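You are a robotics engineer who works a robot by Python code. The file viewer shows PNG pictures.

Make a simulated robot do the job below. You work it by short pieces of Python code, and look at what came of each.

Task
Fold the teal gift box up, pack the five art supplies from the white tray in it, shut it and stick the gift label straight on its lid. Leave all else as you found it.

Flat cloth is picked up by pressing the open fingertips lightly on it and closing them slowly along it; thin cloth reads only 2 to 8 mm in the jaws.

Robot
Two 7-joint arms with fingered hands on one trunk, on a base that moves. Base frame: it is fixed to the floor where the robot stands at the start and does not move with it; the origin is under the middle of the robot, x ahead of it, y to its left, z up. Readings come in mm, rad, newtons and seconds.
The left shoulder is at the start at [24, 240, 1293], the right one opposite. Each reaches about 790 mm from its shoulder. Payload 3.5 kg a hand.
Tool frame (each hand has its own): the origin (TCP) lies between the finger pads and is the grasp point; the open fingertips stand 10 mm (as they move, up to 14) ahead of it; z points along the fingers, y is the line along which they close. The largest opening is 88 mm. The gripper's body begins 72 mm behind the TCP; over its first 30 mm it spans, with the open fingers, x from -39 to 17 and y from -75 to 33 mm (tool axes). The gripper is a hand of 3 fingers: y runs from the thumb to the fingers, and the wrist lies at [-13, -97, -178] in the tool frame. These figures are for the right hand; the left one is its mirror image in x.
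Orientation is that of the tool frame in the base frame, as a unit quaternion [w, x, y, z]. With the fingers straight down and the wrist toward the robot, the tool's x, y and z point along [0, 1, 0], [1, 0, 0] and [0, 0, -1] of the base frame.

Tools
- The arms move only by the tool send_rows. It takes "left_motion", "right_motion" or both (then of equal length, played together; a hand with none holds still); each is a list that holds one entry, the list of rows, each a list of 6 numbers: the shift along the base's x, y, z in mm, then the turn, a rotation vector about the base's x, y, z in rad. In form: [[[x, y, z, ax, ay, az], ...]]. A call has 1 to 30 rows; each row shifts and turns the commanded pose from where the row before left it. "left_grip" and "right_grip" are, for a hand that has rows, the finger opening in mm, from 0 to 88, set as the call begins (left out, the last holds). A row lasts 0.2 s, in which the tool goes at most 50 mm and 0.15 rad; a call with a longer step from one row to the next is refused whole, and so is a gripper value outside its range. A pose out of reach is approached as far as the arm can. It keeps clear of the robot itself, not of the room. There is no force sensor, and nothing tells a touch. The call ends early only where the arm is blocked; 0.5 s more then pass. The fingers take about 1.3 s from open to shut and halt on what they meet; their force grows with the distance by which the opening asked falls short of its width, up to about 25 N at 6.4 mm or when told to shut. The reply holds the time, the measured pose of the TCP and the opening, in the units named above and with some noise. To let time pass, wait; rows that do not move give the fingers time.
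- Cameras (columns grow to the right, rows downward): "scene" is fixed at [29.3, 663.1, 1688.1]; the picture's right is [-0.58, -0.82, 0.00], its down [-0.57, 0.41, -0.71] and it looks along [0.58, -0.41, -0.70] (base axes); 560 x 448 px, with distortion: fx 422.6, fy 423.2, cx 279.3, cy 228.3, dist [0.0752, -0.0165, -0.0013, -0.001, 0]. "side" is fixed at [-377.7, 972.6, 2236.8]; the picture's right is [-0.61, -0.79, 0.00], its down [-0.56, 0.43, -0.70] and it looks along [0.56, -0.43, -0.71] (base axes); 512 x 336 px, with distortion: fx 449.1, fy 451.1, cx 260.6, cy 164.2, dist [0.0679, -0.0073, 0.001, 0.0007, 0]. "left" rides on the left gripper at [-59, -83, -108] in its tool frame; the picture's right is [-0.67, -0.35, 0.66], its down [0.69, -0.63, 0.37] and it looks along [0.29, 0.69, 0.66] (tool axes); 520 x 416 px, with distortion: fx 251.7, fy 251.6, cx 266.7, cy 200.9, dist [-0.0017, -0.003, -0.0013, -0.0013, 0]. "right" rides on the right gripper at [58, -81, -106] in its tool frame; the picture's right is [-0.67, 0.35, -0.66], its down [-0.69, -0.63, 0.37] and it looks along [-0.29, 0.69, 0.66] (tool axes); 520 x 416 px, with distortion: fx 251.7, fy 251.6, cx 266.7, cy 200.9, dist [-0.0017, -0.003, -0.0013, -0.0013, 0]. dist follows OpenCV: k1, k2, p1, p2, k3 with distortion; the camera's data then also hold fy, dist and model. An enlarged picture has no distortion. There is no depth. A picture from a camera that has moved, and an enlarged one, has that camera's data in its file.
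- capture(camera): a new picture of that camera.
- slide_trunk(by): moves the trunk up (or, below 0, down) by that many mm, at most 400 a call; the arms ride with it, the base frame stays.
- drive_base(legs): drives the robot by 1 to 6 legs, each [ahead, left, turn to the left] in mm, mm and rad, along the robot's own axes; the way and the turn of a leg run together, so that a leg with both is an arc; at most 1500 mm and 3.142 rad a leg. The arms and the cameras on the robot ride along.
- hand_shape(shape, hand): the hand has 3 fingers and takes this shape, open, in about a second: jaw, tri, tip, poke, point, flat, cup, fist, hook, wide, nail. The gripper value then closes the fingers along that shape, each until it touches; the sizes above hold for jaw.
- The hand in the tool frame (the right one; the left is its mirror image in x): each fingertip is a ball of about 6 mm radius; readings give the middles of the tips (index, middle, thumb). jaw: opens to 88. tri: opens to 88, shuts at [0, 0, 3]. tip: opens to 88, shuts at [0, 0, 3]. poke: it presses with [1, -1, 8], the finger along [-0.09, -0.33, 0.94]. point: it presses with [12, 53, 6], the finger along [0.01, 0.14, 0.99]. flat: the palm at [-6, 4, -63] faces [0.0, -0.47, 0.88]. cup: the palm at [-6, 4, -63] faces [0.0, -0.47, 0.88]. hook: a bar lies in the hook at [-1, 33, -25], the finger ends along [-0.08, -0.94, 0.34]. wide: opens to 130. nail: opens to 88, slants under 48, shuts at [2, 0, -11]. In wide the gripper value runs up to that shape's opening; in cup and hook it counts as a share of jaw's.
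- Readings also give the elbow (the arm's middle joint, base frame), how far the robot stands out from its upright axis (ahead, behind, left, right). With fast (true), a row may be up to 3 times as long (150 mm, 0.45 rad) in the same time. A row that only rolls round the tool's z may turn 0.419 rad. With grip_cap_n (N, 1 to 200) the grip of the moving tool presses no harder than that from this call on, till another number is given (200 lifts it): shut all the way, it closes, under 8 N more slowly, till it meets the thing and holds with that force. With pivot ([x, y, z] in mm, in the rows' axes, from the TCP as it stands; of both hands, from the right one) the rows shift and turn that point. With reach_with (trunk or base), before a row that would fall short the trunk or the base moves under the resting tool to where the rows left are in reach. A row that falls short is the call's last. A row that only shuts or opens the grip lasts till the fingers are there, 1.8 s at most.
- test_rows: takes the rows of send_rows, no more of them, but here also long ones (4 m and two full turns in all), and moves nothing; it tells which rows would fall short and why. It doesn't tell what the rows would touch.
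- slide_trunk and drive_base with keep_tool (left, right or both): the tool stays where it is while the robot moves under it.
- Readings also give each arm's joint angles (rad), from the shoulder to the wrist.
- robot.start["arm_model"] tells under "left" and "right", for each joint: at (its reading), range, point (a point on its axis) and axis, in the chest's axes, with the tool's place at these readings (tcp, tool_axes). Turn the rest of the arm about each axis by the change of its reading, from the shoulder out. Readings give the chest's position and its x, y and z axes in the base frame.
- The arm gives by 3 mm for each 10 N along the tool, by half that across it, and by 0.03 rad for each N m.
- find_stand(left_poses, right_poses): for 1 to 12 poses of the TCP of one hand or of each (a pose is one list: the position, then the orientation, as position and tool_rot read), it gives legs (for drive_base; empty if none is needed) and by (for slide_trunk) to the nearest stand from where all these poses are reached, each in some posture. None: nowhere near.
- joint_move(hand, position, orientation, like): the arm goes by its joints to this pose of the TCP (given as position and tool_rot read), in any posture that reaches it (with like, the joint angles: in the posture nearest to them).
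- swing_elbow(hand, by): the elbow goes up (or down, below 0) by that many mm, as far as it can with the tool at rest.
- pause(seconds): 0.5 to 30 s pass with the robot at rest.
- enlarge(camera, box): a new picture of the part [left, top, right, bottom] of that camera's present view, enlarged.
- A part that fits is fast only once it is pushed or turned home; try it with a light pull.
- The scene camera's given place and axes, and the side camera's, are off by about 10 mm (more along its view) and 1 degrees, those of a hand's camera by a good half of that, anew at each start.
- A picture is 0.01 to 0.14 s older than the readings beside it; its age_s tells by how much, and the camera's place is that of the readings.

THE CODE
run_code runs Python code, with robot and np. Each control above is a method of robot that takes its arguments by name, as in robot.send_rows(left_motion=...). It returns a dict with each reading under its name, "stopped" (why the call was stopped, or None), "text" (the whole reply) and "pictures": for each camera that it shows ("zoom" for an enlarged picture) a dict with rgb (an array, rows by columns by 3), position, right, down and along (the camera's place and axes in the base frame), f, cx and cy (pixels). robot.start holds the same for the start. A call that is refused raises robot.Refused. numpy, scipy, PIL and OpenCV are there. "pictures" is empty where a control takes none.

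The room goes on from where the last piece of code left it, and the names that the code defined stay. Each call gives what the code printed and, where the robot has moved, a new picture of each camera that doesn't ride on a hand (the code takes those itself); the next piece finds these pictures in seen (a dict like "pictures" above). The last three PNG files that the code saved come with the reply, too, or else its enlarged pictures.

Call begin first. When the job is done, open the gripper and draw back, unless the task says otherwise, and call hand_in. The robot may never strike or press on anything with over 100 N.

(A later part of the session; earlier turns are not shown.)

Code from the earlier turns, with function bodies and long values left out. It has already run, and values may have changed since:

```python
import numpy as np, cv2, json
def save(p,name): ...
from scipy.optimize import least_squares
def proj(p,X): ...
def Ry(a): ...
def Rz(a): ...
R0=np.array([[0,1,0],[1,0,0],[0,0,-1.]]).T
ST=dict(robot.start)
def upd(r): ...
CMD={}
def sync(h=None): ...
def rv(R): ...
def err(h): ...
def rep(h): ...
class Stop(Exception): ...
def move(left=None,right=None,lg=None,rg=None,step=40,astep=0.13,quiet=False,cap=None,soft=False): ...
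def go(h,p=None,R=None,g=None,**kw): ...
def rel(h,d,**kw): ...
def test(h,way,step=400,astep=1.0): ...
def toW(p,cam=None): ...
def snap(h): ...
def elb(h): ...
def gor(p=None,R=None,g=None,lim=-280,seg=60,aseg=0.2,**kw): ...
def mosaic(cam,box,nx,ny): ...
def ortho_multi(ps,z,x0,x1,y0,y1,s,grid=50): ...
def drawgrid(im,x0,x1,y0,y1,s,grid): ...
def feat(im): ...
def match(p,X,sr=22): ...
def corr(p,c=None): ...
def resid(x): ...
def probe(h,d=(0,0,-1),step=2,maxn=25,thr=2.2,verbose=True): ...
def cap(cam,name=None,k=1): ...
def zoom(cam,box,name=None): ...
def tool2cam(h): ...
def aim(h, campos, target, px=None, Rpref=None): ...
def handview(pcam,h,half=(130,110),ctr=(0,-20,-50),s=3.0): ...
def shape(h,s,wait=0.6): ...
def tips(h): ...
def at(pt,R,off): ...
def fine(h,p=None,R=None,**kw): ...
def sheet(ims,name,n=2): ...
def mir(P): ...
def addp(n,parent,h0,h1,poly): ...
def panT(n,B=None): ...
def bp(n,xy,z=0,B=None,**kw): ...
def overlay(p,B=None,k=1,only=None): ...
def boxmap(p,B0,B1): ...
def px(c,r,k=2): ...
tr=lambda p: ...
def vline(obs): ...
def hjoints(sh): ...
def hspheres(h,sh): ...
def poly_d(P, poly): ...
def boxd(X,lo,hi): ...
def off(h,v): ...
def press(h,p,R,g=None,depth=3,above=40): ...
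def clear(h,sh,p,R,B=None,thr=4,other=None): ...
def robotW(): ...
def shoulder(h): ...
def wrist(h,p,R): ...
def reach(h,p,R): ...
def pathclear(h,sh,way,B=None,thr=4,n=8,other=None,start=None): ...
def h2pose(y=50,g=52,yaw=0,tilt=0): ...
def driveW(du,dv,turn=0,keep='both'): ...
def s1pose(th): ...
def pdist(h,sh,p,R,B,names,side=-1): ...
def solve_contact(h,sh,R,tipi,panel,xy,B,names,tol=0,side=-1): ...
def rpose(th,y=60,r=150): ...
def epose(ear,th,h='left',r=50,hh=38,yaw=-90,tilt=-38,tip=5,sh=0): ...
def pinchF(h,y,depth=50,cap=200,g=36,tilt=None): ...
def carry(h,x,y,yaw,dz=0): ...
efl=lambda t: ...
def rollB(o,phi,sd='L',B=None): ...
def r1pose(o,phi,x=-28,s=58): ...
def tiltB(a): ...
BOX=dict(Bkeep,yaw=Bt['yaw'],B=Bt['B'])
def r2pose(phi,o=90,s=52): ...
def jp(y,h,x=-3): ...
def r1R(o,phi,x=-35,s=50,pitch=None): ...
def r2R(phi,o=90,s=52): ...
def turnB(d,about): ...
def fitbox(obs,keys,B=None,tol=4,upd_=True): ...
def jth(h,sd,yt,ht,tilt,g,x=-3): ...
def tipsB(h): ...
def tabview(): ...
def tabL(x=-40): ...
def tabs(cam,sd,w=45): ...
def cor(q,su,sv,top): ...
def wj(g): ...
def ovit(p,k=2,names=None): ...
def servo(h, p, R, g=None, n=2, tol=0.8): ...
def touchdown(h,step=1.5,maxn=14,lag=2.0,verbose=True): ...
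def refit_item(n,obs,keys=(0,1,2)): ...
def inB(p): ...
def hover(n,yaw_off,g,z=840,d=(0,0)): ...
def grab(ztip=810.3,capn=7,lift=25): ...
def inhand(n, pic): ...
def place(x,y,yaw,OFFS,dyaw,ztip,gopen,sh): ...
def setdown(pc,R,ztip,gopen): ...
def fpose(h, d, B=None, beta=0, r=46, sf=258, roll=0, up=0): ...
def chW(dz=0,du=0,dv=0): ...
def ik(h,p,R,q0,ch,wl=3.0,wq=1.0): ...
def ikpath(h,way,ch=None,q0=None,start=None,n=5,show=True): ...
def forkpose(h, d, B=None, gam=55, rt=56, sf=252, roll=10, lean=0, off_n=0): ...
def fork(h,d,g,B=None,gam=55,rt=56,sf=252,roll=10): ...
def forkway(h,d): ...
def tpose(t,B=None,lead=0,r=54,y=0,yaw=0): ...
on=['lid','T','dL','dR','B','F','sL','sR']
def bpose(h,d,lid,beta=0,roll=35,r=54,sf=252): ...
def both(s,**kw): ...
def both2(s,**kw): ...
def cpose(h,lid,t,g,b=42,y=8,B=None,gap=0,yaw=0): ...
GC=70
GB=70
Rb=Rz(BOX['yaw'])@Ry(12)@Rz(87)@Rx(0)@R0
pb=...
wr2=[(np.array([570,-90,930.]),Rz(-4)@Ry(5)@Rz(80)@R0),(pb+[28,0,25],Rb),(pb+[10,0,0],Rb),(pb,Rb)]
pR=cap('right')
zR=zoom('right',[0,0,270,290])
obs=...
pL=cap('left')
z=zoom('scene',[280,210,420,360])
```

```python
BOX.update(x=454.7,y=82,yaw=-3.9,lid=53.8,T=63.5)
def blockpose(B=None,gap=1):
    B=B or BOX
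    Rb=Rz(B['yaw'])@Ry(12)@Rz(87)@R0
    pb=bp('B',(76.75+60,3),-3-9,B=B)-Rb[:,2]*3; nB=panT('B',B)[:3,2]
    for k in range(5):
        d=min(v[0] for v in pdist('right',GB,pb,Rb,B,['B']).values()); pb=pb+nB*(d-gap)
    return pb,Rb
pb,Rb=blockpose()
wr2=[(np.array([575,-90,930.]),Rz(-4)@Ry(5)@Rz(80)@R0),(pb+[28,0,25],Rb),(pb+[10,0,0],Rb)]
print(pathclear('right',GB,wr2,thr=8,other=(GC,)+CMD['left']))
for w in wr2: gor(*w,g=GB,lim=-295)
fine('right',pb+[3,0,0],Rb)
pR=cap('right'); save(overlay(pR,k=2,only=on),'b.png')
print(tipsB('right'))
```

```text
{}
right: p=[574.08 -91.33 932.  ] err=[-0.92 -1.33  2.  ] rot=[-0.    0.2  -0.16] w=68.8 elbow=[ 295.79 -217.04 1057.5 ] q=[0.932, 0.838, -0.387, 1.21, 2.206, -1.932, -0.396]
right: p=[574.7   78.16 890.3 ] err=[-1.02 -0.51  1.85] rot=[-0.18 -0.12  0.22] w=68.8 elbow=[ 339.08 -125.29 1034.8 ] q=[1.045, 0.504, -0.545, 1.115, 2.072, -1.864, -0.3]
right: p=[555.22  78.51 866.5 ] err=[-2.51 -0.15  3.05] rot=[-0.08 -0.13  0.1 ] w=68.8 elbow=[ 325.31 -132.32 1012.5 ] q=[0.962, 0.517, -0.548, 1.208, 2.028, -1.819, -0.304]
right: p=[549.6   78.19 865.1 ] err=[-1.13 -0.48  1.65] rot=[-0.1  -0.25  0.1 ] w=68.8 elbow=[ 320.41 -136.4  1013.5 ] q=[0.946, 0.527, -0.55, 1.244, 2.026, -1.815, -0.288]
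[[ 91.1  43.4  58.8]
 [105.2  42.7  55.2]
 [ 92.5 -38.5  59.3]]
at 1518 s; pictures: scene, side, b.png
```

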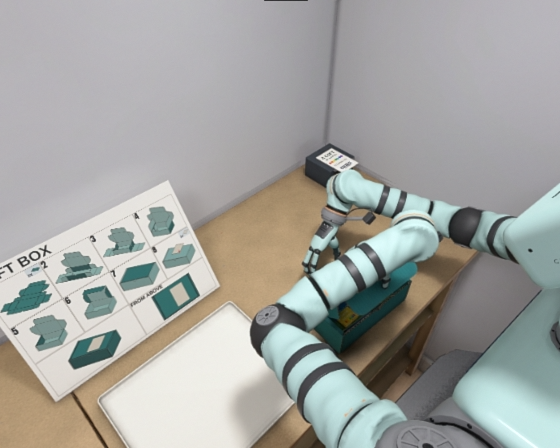

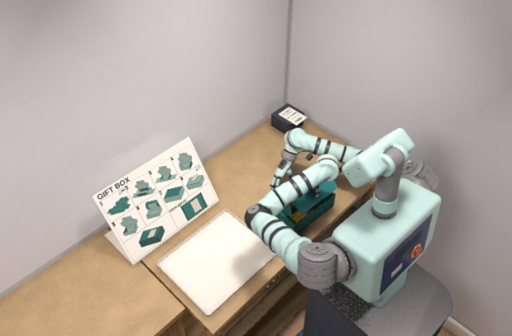

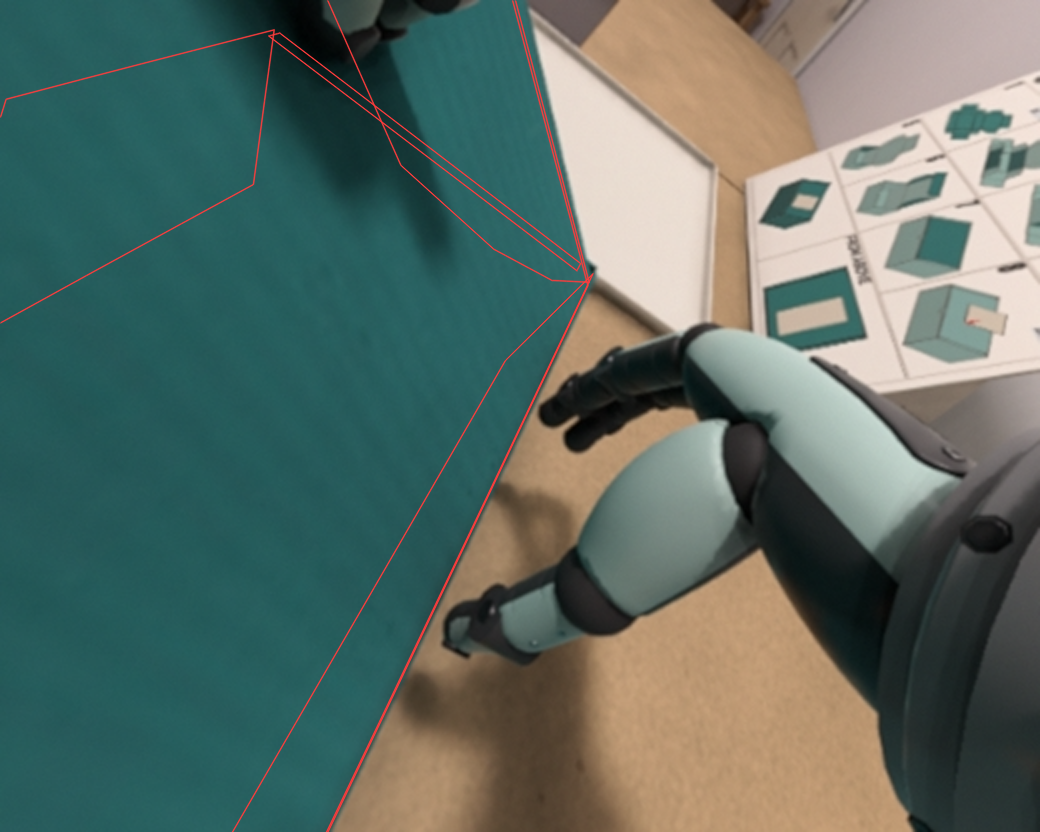

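```python
rel('right',[-2,0,0],quiet=True)
st=[(54.5,66,45),(55.5,74,45),(56.5,82,44),(57.5,90,44),(58.5,97,43),(59.5,102,43)]
wl=[cpose('left',l,t,GC,b=b,y=7)[:2] for l,t,b in st]
print(pathclear('left',GC,wl,dict(BOX,lid=60,T=103),thr=0,other=(GB,)+CMD['right'])); print(test('left',wl))
move(left=wl,step=6,astep=0.05)
upd(robot.pause(seconds=0.5))
Bq=dict(BOX,lid=59.5,T=102)
pL=cap('left'); save(overlay(pL,Bq,k=2,only=on),'a.png')
z=zoom('scene',[280,210,420,360]); save(overlay(z,Bq,only=on,k=2),'c.png'); print(tipsB('left'),ST['left_fingertips'])
```

```text
{}
every row is in reach
left fingertips at the last pose, as now bent (base frame): [[453.0, 155.0, 930.0], [452.0, 169.0, 930.0], [370.0, 153.0, 924.0]]
left: p=[430.37  89.98 929.7 ] err=[-0.93 -0.63 -0.17] rot=[ 0.22  0.04 -0.39] w=69.3 elbow=[ 405.98  384.73 1100.4 ] q=[1.435, 0.206, -1.328, 1.871, 1.433, -2.302, 2.635]
[[ 16.3   1.8 127.3]
 [ 17.2  15.3 127.2]
 [-67.    5.4 121.2]] [[-4.3, 40.9, 2.7], [9.2, 41.7, 2.9], [-1.3, -42.6, 1.9]]
at 1522 s; pictures: scene, side, a.png, c.png
```

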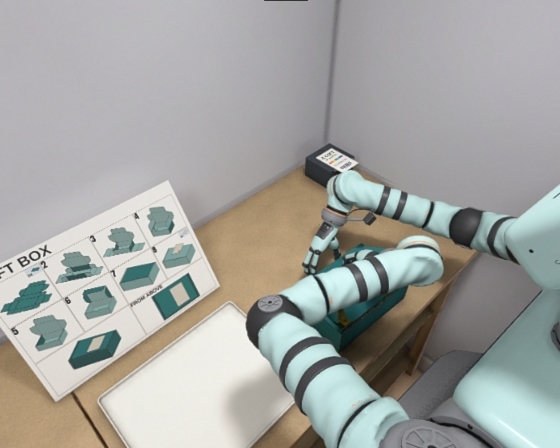

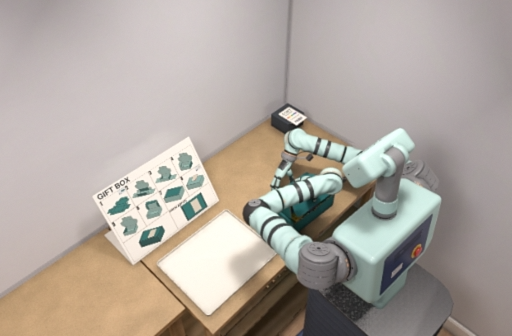

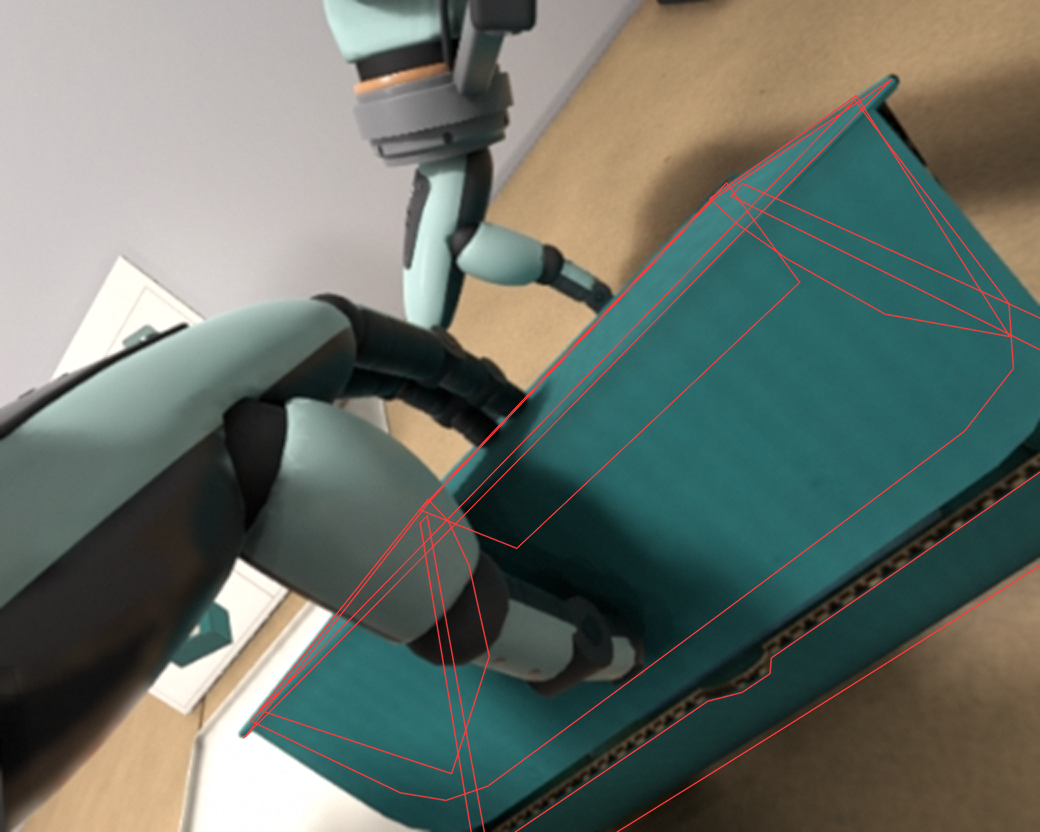

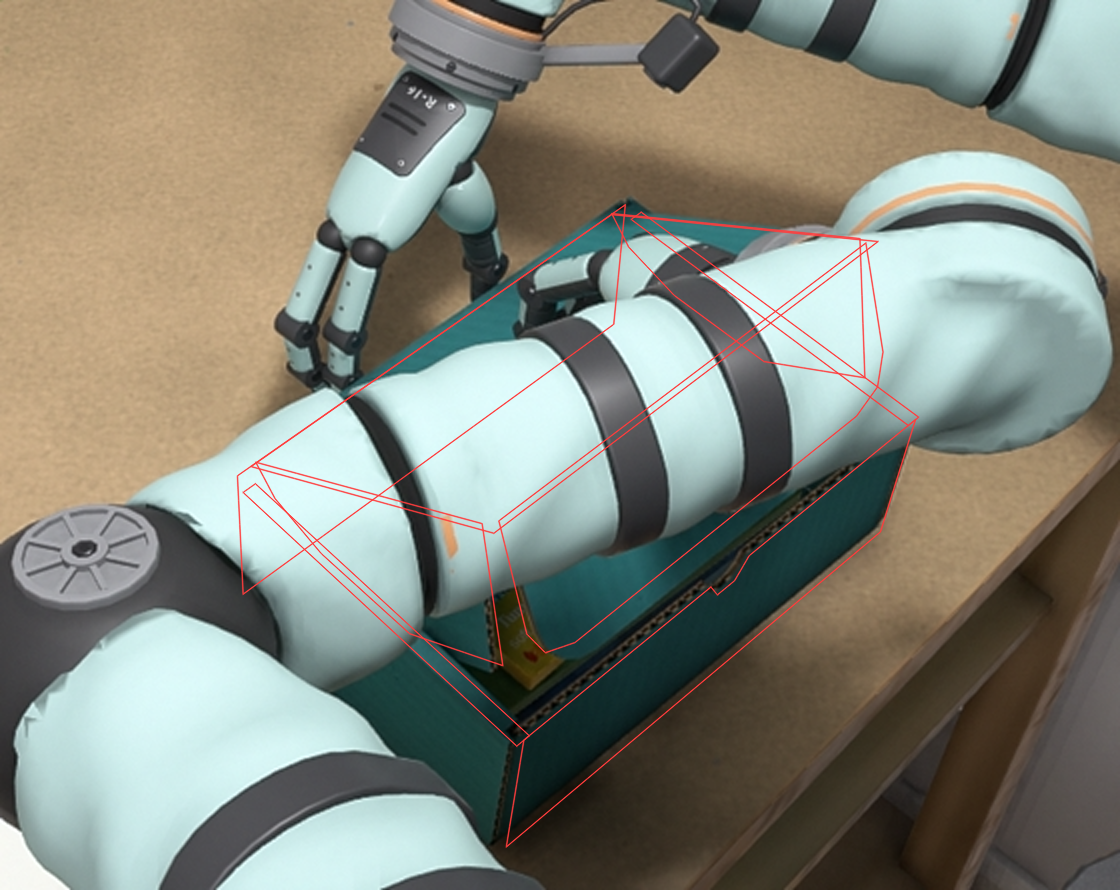

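```python
def fitedges(obs,keys,B):
    # obs: (pic,panel,xyzA,xyzB or None,uv)
    def f(x):
        b=dict(B,**dict(zip(keys,x))); r=[]
        for pic,n,a,c,uv in obs:
            A=proj(pic,bp(n,a[:2],a[2],B=b))
            if c is None: r+=list(A-np.array(uv))
            else:
                C=proj(pic,bp(n,c[:2],c[2],B=b)); d=(C-A)/np.linalg.norm(C-A); e=np.array(uv)-A; r.append(d[0]*e[1]-d[1]*e[0])
        return np.array(r)
    s=least_squares(f,[B[k] for k in keys]); res=dict(zip(keys,s.x.round(1).tolist())); print(res,s.fun.round(1)); return dict(B,**res)
zL=zoom('left',[240,170,520,416]); save(cv2.resize(zL['rgb'],None,fx=2,fy=2,interpolation=cv2.INTER_CUBIC),'a.png')
z=zoom('scene',[325,270,405,355]); save(cv2.resize(z['rgb'],None,fx=2,fy=2,interpolation=cv2.INTER_CUBIC),'c.png')
```

```text
at 1522 s; pictures: a.png, c.png
```

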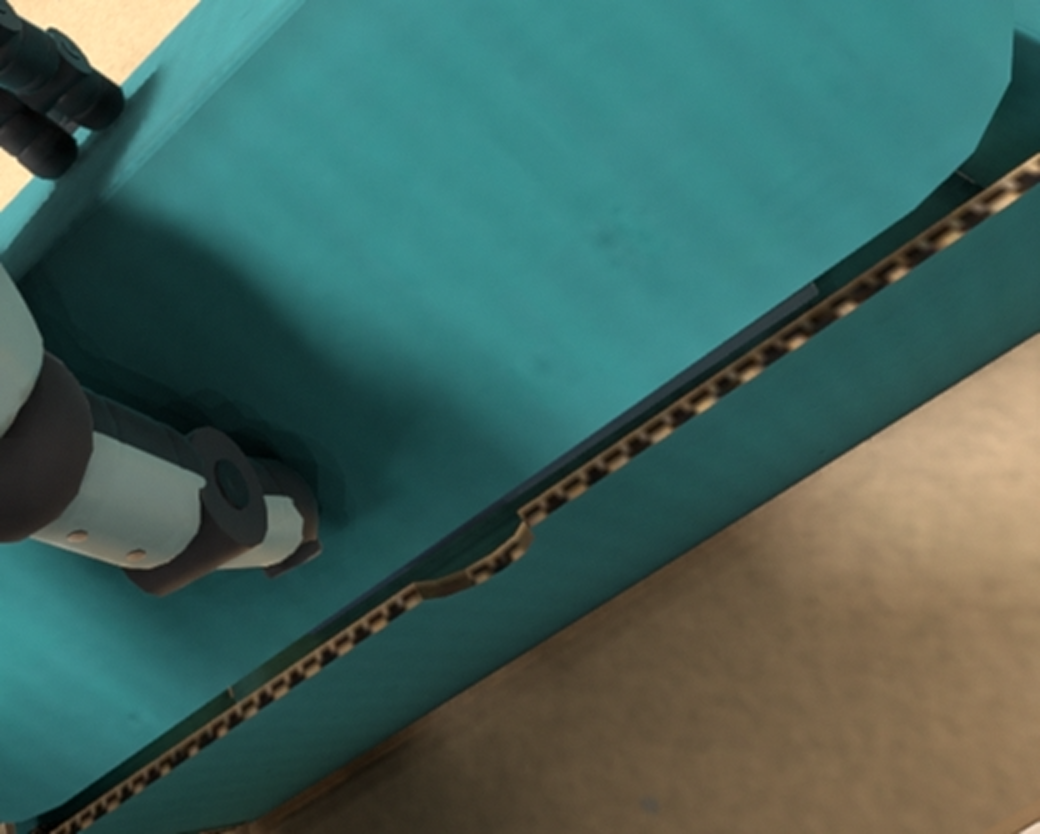

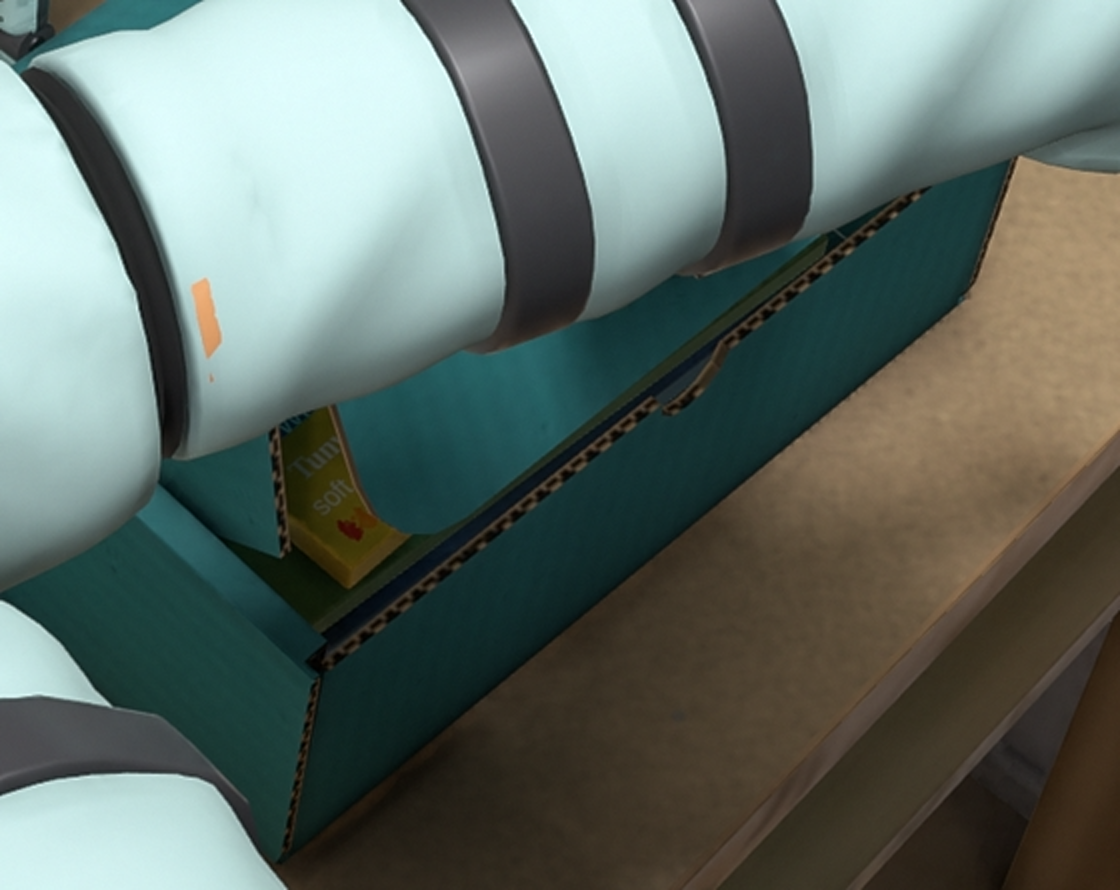

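```python
Tt=((370.3,-80,-3),(370.3,80,-3)); Ft=((-151.7,-100,0),(-151.7,100,0)); Fb=((-78.25,-100,-3),(-78.25,100,-3))
obs=[(zL,'T')+Tt+(px(816,281),),(zL,'T')+Tt+(px(230,688),),(zL,'F')+Ft+(px(816,301),),(zL,'F')+Ft+(px(236,705),),
 (zL,'base')+Fb+(px(1000,358),),(zL,'base')+Fb+(px(420,719),),
 (pL,'lid',(301.2,-104.7,-3),None,px(895,76)),(pL,'lid',(301.2,104.7,-3),None,px(241,735)),(zL,'F',(-151.7,-11,0),None,px(518,512)),(zL,'F',(-151.7,11,0),None,px(412,584))]
Bq=fitedges(obs,['x','y','yaw','lid','T'],dict(BOX,lid=59.5,T=95))
def tiprel(B): 
    T=panT('base',B); return ((bp('T',(370.3,0),-3,B=B)-T[:3,3])@T[:3,:3]).round(1)
print(tiprel(Bq), 'at entry', [tiprel(dict(Bq,lid=l)) for l in (66,70)])
print((np.linalg.inv(panT('T',Bq))@np.r_[tips('left')[2],1])[:3].round(1),[(np.linalg.inv(panT('lid',Bq))@np.r_[t,1])[:3].round(1) for t in tips('left')[:2]])
```

```text
{'x': 458.1, 'y': 81.1, 'yaw': -4.1, 'lid': 61.4, 'T': 93.4} [-0.7  0.8  0.7 -0.5  4.6  4.3 -4.7  3.2  5.2 -4.4  0.7 -2.1  1.8 -2.2]
[-78.7  -0.   94.8] at entry [array([-79.9,   0. ,  81.8]), array([-80.1,  -0. ,  70.5])]
[343.3   5.8  -8.9] [array([239.3,   2.5,  -9.3]), array([238.6,  16. ,  -9.7])]
at 1522 s; pictures: none, as the robot has not moved
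```

```python
BOX.update(Bq)
p0,R0c,_,_=cpose('left',BOX['lid'],BOX['T'],GC,b=42,y=7); dP=CMD['left'][0]-p0; dR=CMD['left'][1]@R0c.T; print(dP,np.degrees(rv(dR)))
def cp2(l,t,b=42):
    p,R,_,_=cpose('left',l,t,GC,b=b,y=7); return p+dP,dR@R
move(left=[cp2(62,98),cp2(63,102),cp2(65.5,102)],step=5,astep=0.05)
upd(robot.pause(seconds=0.5))
Bq=dict(BOX,lid=65.5,T=101.5)
pL=cap('left'); zL=zoom('left',[240,170,520,416]); save(overlay(zL,Bq,k=2,only=['T','F']),'a.png'); save(overlay(pL,Bq,k=2,only=on),'b.png')
z=zoom('scene',[325,270,405,355]); save(cv2.resize(z['rgb'],None,fx=2,fy=2,interpolation=cv2.INTER_CUBIC),'c.png'); print(tipsB('left'))
```

```text
[ 2.99  0.36 -0.3 ] [0.05 0.7  0.2 ]
left: p=[431.    89.48 920.5 ] err=[-2.13 -1.    1.98] rot=[-0.16  0.1   0.09] w=69.1 elbow=[ 402.75  384.13 1086.9 ] q=[1.417, 0.195, -1.381, 1.88, 1.346, -2.32, 2.684]
[[ 13.1   2.3 121.1]
 [ 13.2  15.7 119.4]
 [-67.4   6.2 108.2]]
at 1524 s; pictures: scene, side, a.png, b.png, c.png
```

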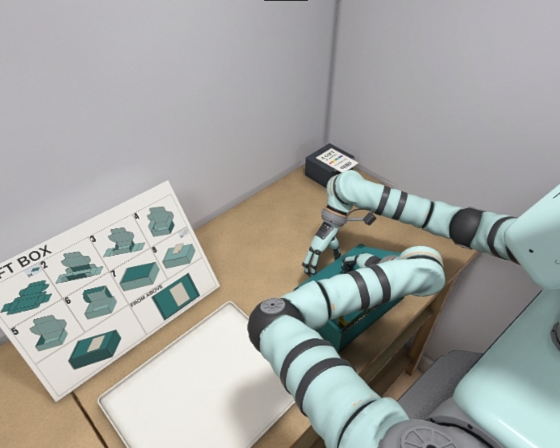

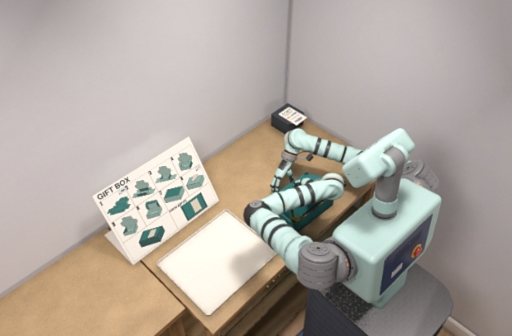

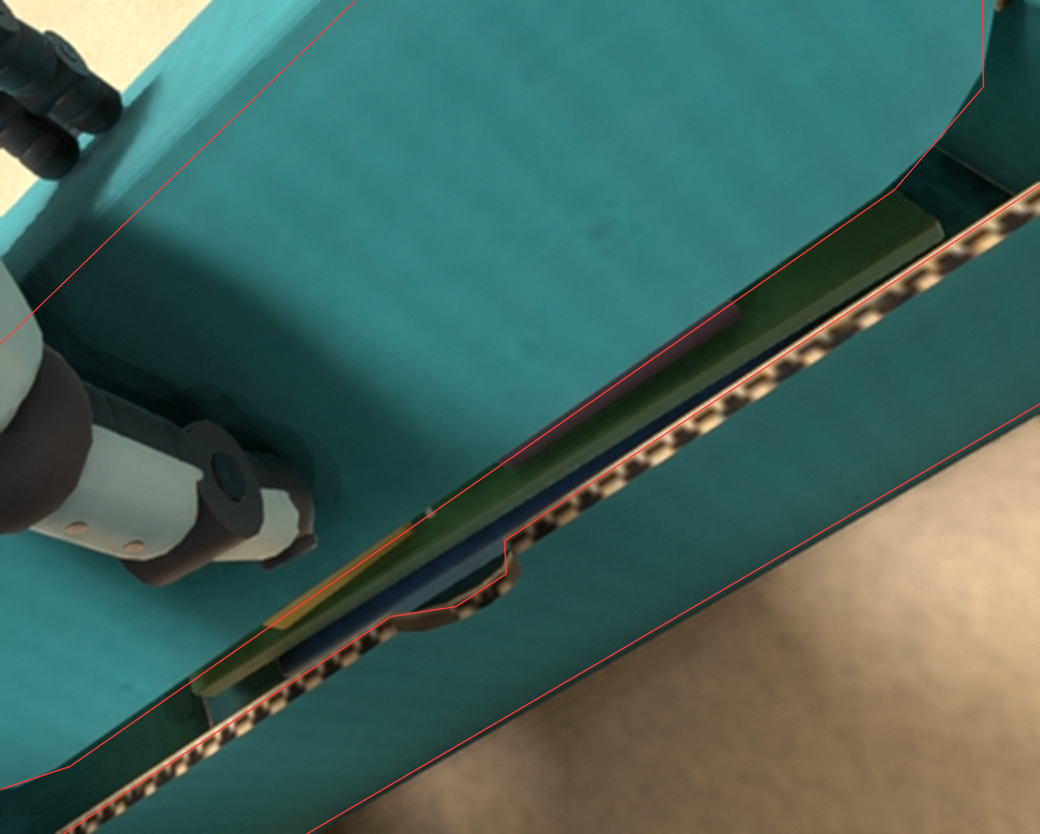

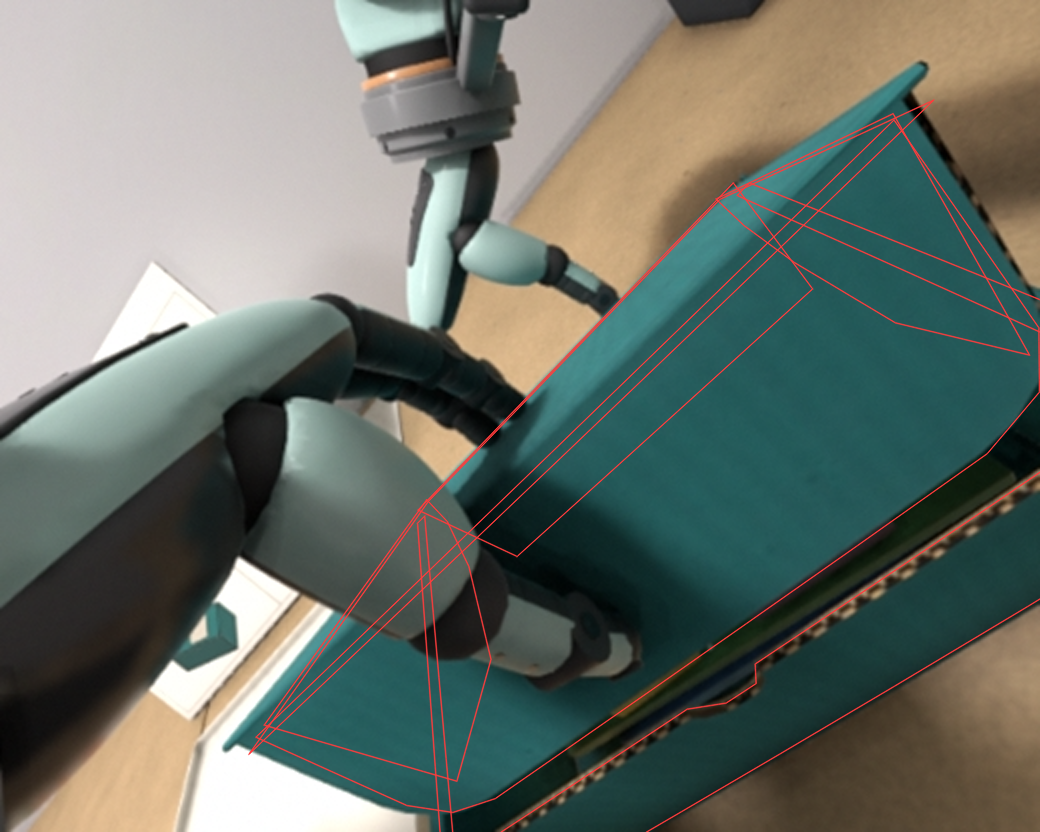

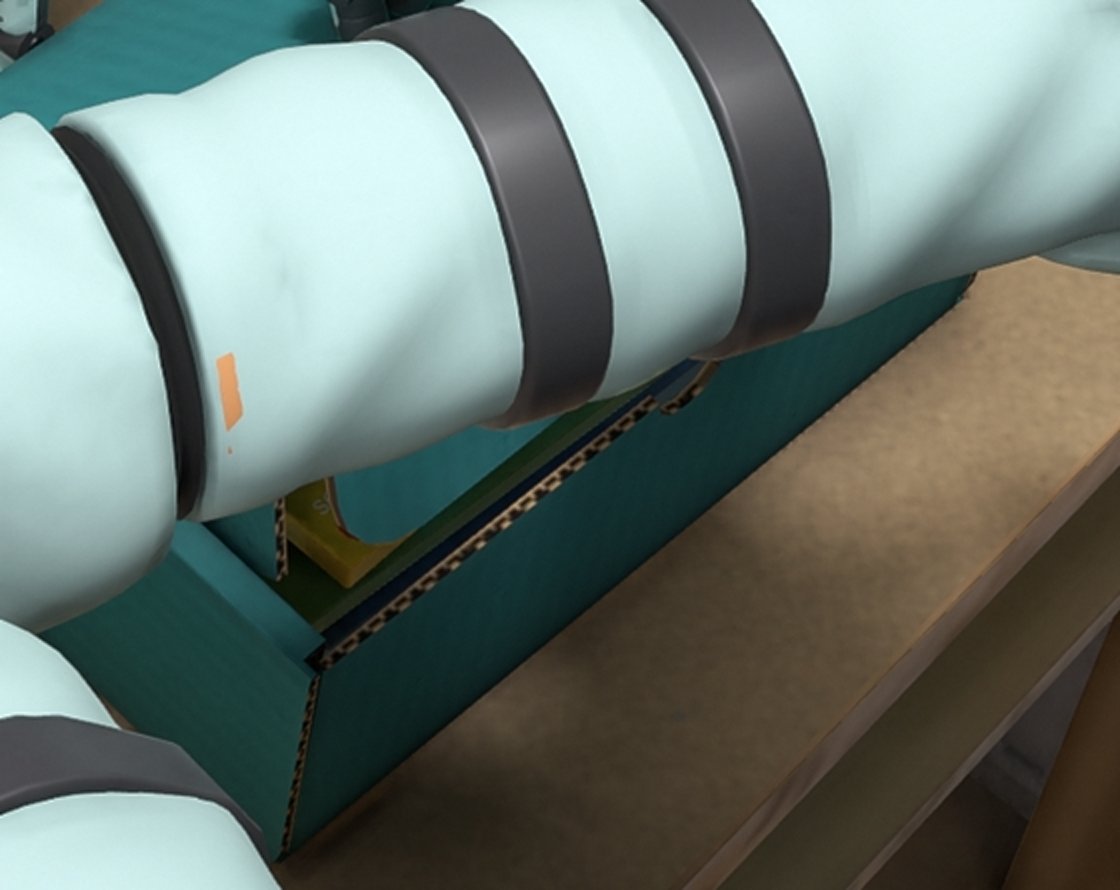

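```python
obs=[(zL,'T')+Tt+(px(733,301),),(zL,'T')+Tt+(px(190,683),),(pL,'lid',(301.2,-104.7,-3),None,px(925,66)),(pL,'lid',(301.2,104.7,-3),None,px(227,747))]
Bq=fitedges(obs,['lid','T'],Bq)
print(tiprel(Bq), 'at entry', [tiprel(dict(Bq,lid=l)) for l in (66,68,70,72,74)])
print((np.linalg.inv(panT('T',Bq))@np.r_[tips('left')[2],1])[:3].round(1),[(np.linalg.inv(panT('lid',Bq))@np.r_[t,1])[:3].round(1) for t in tips('left')[:2]])
```

```text
{'lid': 64.8, 'T': 103.1} [ 0.4 -0.5 -6.6  4.9  3.7 -2.2]
[-68.8  -0.   80.7] at entry [array([-69. ,  -0. ,  77.6]), array([-69. ,  -0. ,  72.3]), array([-68.9,  -0. ,  67. ]), array([-68.6,  -0. ,  61.7]), array([-68.1,  -0. ,  56.5])]
[343.5   6.2  -9.3] [array([235.4,   2.3,  -9.3]), array([234.5,  15.7,  -7.8])]
at 1524 s; pictures: none, as the robot has not moved
```

```python
move(left=[cp2(68,101.5,41),cp2(71,101,40),cp2(73.5,100.5,39)],step=5,astep=0.05)
upd(robot.pause(seconds=0.5))
Bq=dict(BOX,lid=72.5,T=101.5)
pL=cap('left'); zL=zoom('left',[240,170,520,416]); save(overlay(zL,Bq,k=2,only=['T','F']),'a.png'); save(overlay(pL,Bq,k=2,only=on),'b.png')
z=zoom('side',[260,170,350,240]); save(cv2.resize(z['rgb'],None,fx=2,fy=2,interpolation=cv2.INTER_CUBIC),'c.png'); print(tipsB('left'))
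```

```text
left: p=[426.32  91.84 905.4 ] err=[-2.07  1.02  1.13] rot=[ 0.11 -0.47  0.07] w=72.5 elbow=[ 398.27  375.01 1078.5 ] q=[1.393, 0.159, -1.468, 1.885, 1.258, -2.388, 2.782]
[[  9.4   2.2 108.9]
 [ 11.6  16.2 109.8]
 [-71.6   6.3  90.1]]
at 1525 s; pictures: scene, side, a.png, b.png, c.png
```

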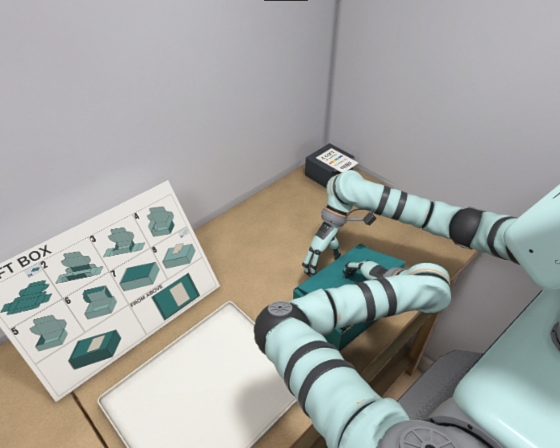

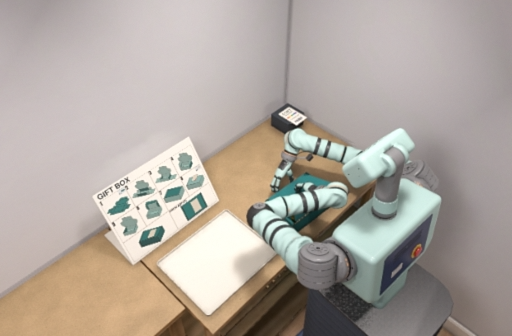

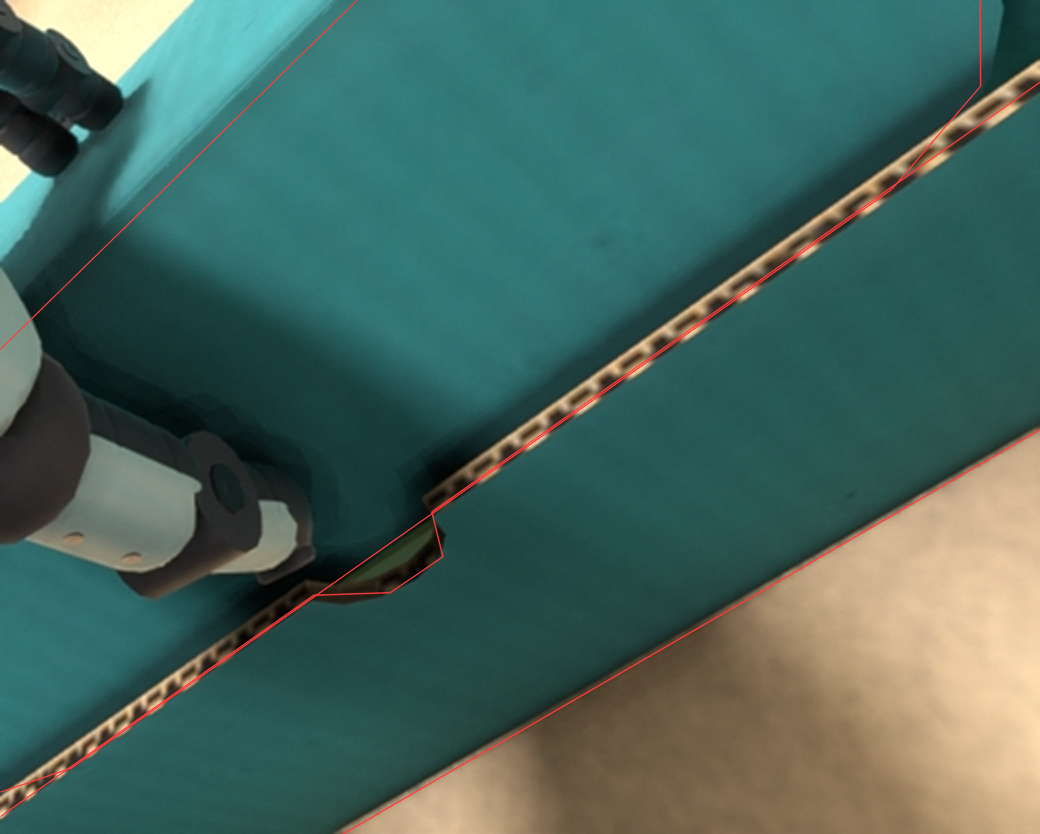

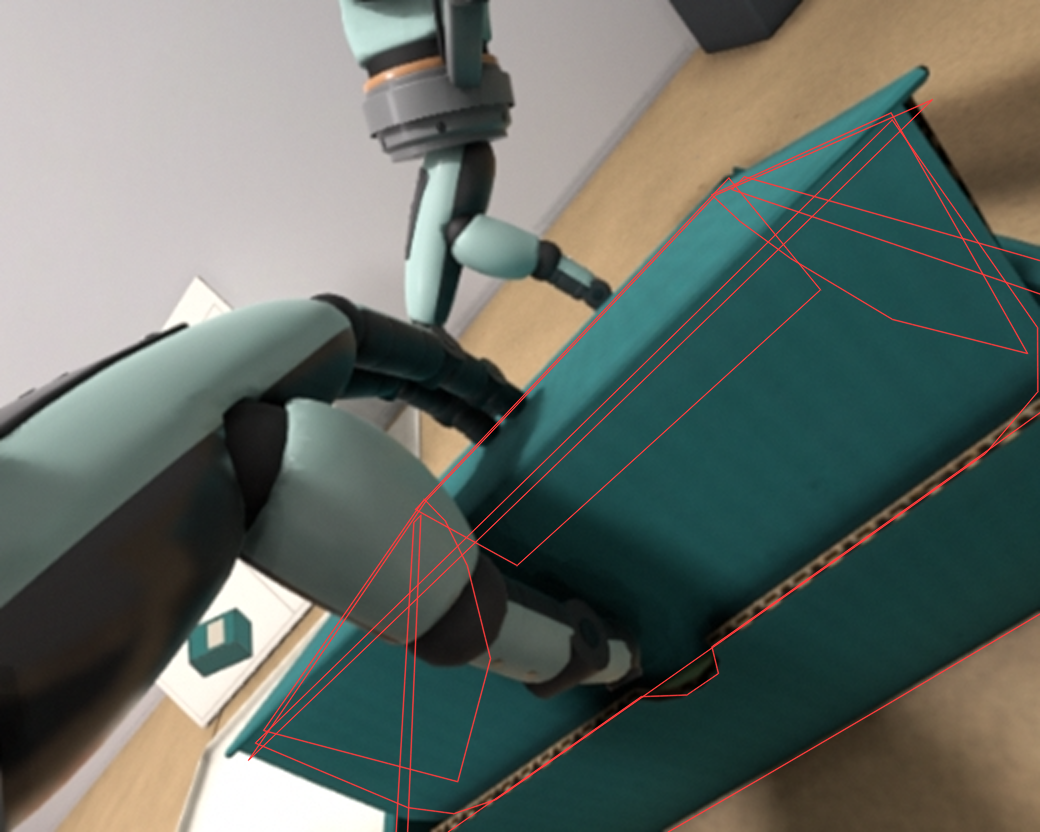

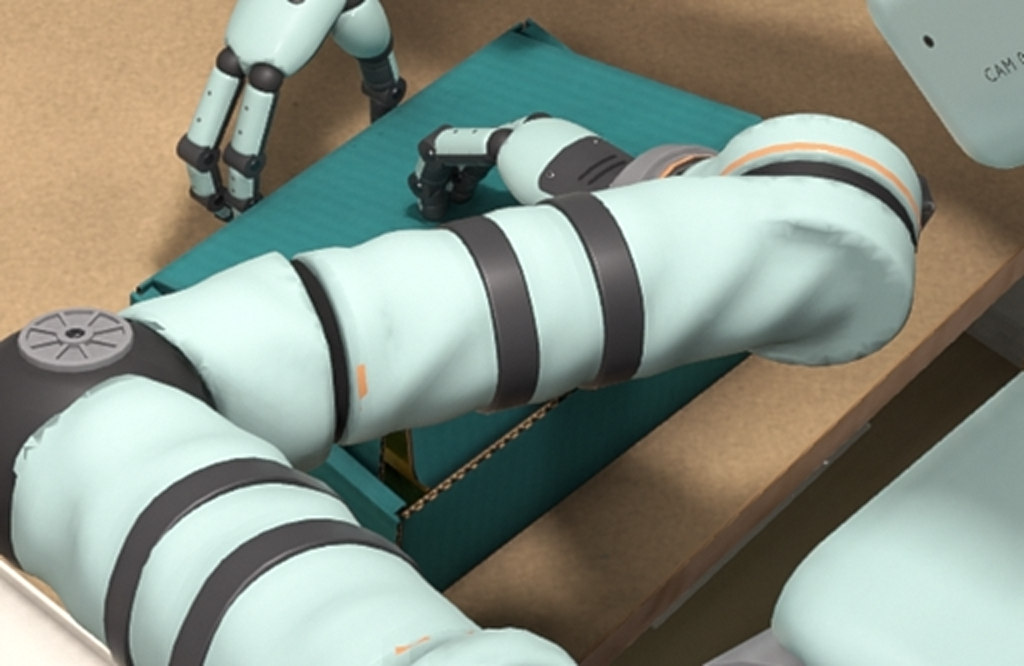

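```python
J=hjoints(GC); fo=off('left',(J[5]+J[8])/2)
Rv=Rz(BOX['yaw'])@Ry(3)@R0
def lp(l,a,R=Rv,y=9): return at(bp('lid',(301.2-a,y),-3-6.5,lid=l),R,fo),R
fc=CMD['left'][0]+CMD['left'][1]@fo
Tl=panT('lid',dict(BOX,lid=72.5)); print((np.linalg.inv(Tl)@np.r_[fc,1]).round(1))
w1=[lp(73,57,Rz(BOX['yaw'])@Ry(-10)@R0),lp(73.5,48)]
move(left=w1,step=5,astep=0.06)
move(left=[lp(l,48) for l in (78,82,86)],step=6)
upd(robot.pause(seconds=0.5)); print(tipsB('left'))
Bq=dict(BOX,lid=85,T=97)
pL=cap('left'); save(overlay(pL,Bq,k=2,only=on),'b.png')
z=zoom('scene',[280,210,420,360]); save(cv2.resize(z['rgb'],None,fx=2,fy=2,interpolation=cv2.INTER_CUBIC),'c.png')
```

```text
[232.4   9.7  -7.7   1. ]
left: p=[408.51  90.   924.5 ] err=[-0.04 -1.67  0.09] rot=[-0.04 -0.07 -0.03] w=67.7 elbow=[ 402.9  383.8 1092.3] q=[1.414, 0.195, -1.285, 1.874, 1.552, -2.313, 2.644]
left: p=[401.13  91.98 903.7 ] err=[-0.23 -0.2   0.25] rot=[-0.08 -0.4  -0.03] w=67.9 elbow=[ 398.17  384.65 1077.3 ] q=[1.372, 0.185, -1.328, 1.874, 1.484, -2.288, 2.642]
[[-15.7   1.8  96. ]
 [-16.1  15.6  95.4]
 [-98.9   6.3 100.7]]
at 1530 s; pictures: scene, side, b.png, c.png
```

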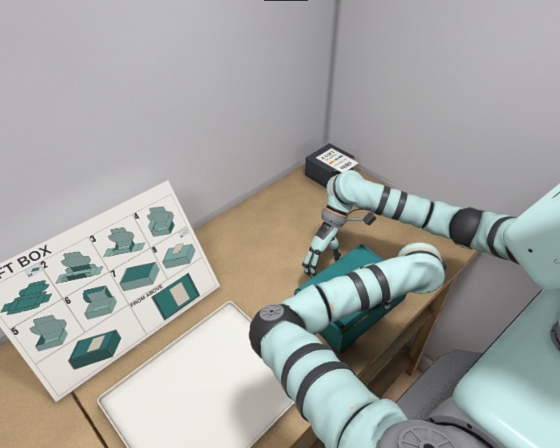

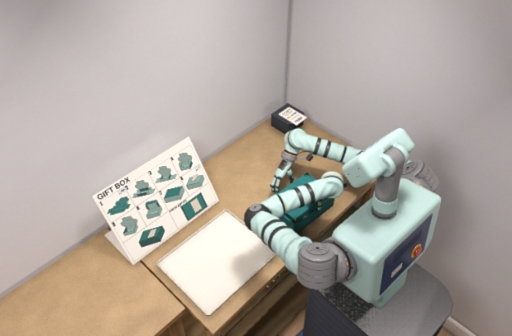

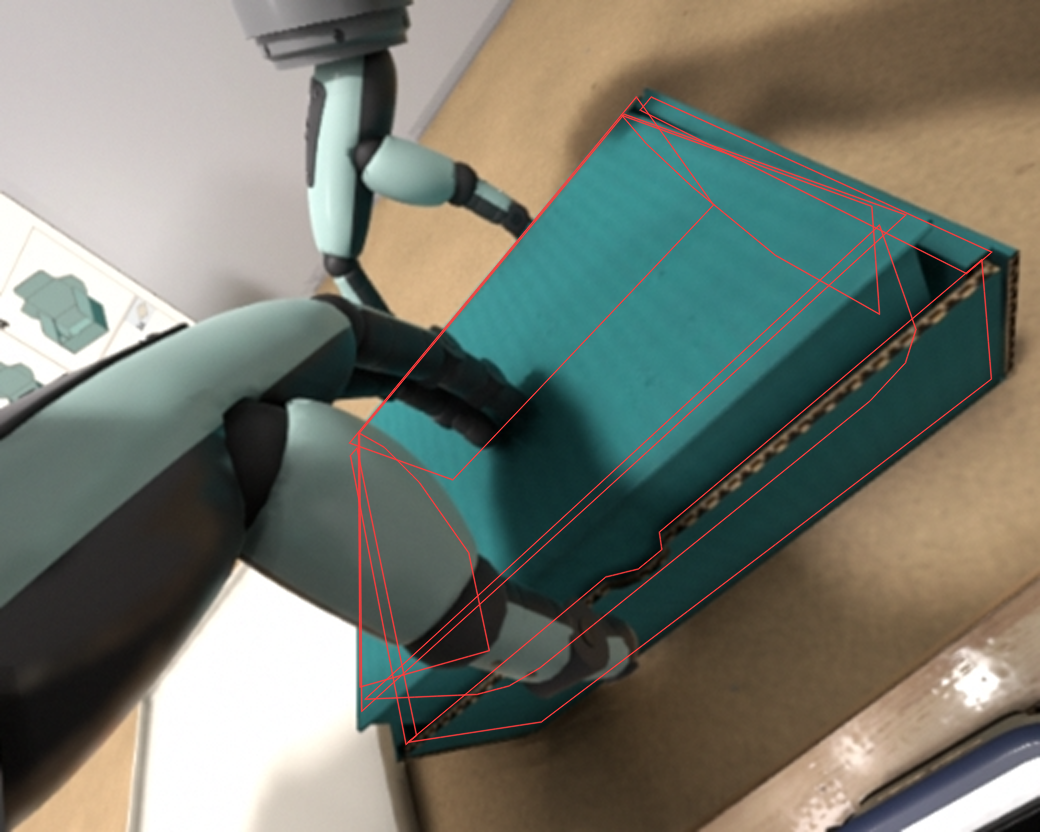

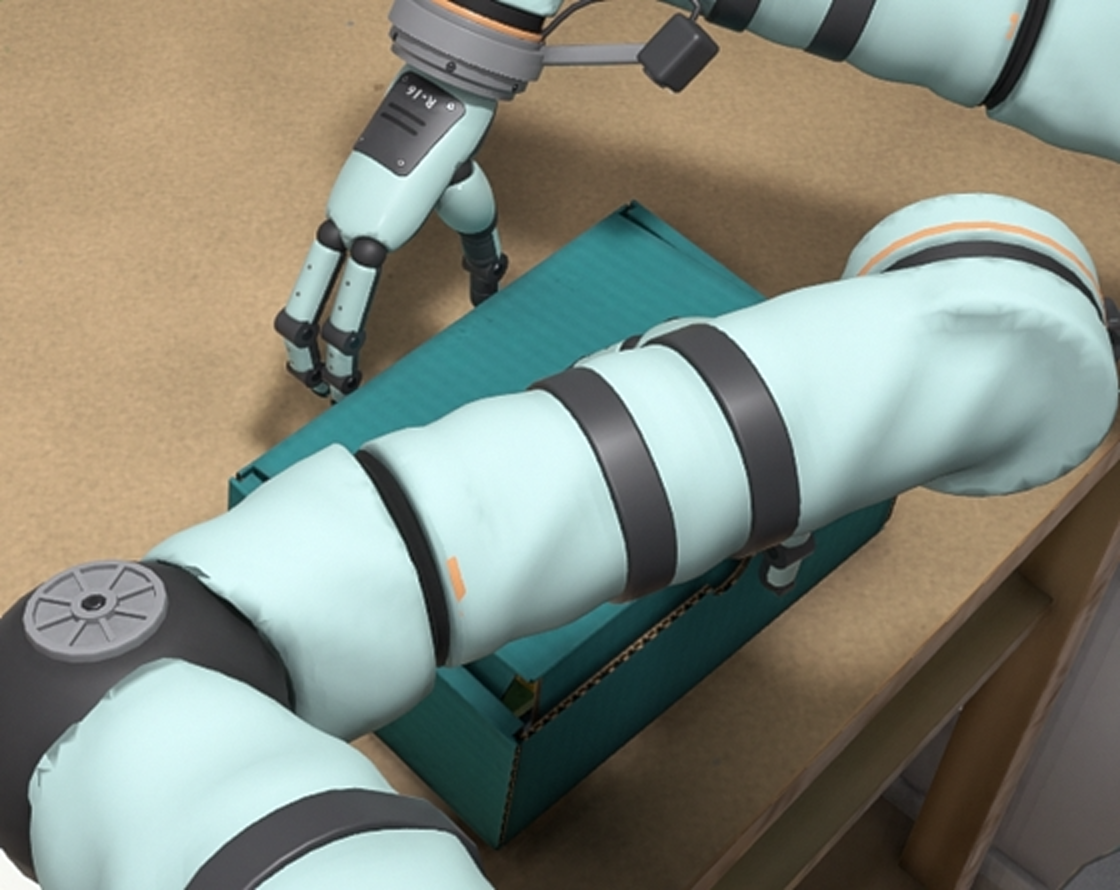

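```python
BOX.update(lid=85.5,T=95,x=456.3)
pb,Rb=CMD['right']
pv,Rv2=aim('right',np.array([420,-190,930.]),(440,0,870),px=(130,150),Rpref=Rz(70)@R0)
wr=[(pb+[25,0,10],Rb),(np.array([575,-90,915.]),Rz(-4)@Rz(80)@R0),(pv,Rv2)]
print(pv,Rv2.round(2),pathclear('right',GB,wr,thr=10,other=(GC,)+CMD['left'])); ikpath('right',wr,start=CMD['right'])
```

```text
[526.34 -76.67 879.26] [[-0.93  0.36  0.1 ]
 [ 0.34  0.72  0.6 ]
 [ 0.15  0.59 -0.8 ]] {'ix2-B': 4.1, 'th1-B': 6.0, 'thTip-B': 4.3, 'ixTip-B': 3.2, 'ix2-lid': 5.7, 'th1-lid': 6.8, 'thTip-lid': 7.0, 'ixTip-lid': 6.2}
   right [574.  79. 873.] e0.0 [ 1.03  0.48 -0.54  1.07  2.04 -1.84 -0.36] elb [ 341. -118. 1027.] reach 535
   right [575. -90. 915.] e0.0 [ 0.85  0.81 -0.33  1.27  2.09 -1.84 -0.49] elb [ 284. -219. 1038.] reach 506
   right [526. -77. 879.] e0.0 [ 0.47  0.64  0.05  1.27  2.39 -1.72 -0.72] elb [ 204. -204.  951.] reach 507
at 1530 s; pictures: none, as the robot has not moved
```

```python
for w in wr: gor(*w,lim=-295)
move(left=[lp(l,48) for l in (90,94)],step=5)
upd(robot.pause(seconds=0.5)); print(tipsB('left'))
Bq=dict(BOX,lid=93.5,T=90)
pR=cap('right'); save(overlay(pR,Bq,k=2,only=on),'a.png')
pL=cap('left'); save(overlay(pL,Bq,k=2,only=on),'b.png')
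zR=zoom('right',[20,30,260,290]); save(cv2.resize(zR['rgb'],None,fx=2,fy=2,interpolation=cv2.INTER_CUBIC),'c.png')
```

```text
right: p=[572.89  76.32 874.9 ] err=[-0.83 -2.35  1.45] rot=[-0.02  0.21  0.21] w=68.0 elbow=[ 342.55 -121.28 1027.3 ] q=[1.03, 0.489, -0.545, 1.087, 2.051, -1.843, -0.344]
right: p=[575.39 -90.73 915.8 ] err=[ 0.39 -0.73  0.8 ] rot=[ 0.14  0.09 -0.16] w=68.0 elbow=[ 281.13 -221.4  1039.5 ] q=[0.853, 0.831, -0.346, 1.29, 2.105, -1.824, -0.48]
right: p=[525.08 -78.51 878.6 ] err=[-1.26 -1.84 -0.66] rot=[-0.05  0.19  0.16] w=68.0 elbow=[ 197.65 -212.13  956.6 ] q=[0.463, 0.681, -0.002, 1.293, 2.421, -1.67, -0.744]
left: p=[397.93  90.97 889.8 ] err=[ 0.51 -1.37  0.39] rot=[ 0.01 -0.33 -0.03] w=68.5 elbow=[ 395.2   385.02 1067.7 ] q=[1.342, 0.178, -1.353, 1.868, 1.435, -2.264, 2.634]
[[ -17.2    1.    82.1]
 [ -18.5   14.3   81.4]
 [-100.4    5.4   86.8]]
at 1538 s; pictures: scene, side, a.png, b.png, c.png
```

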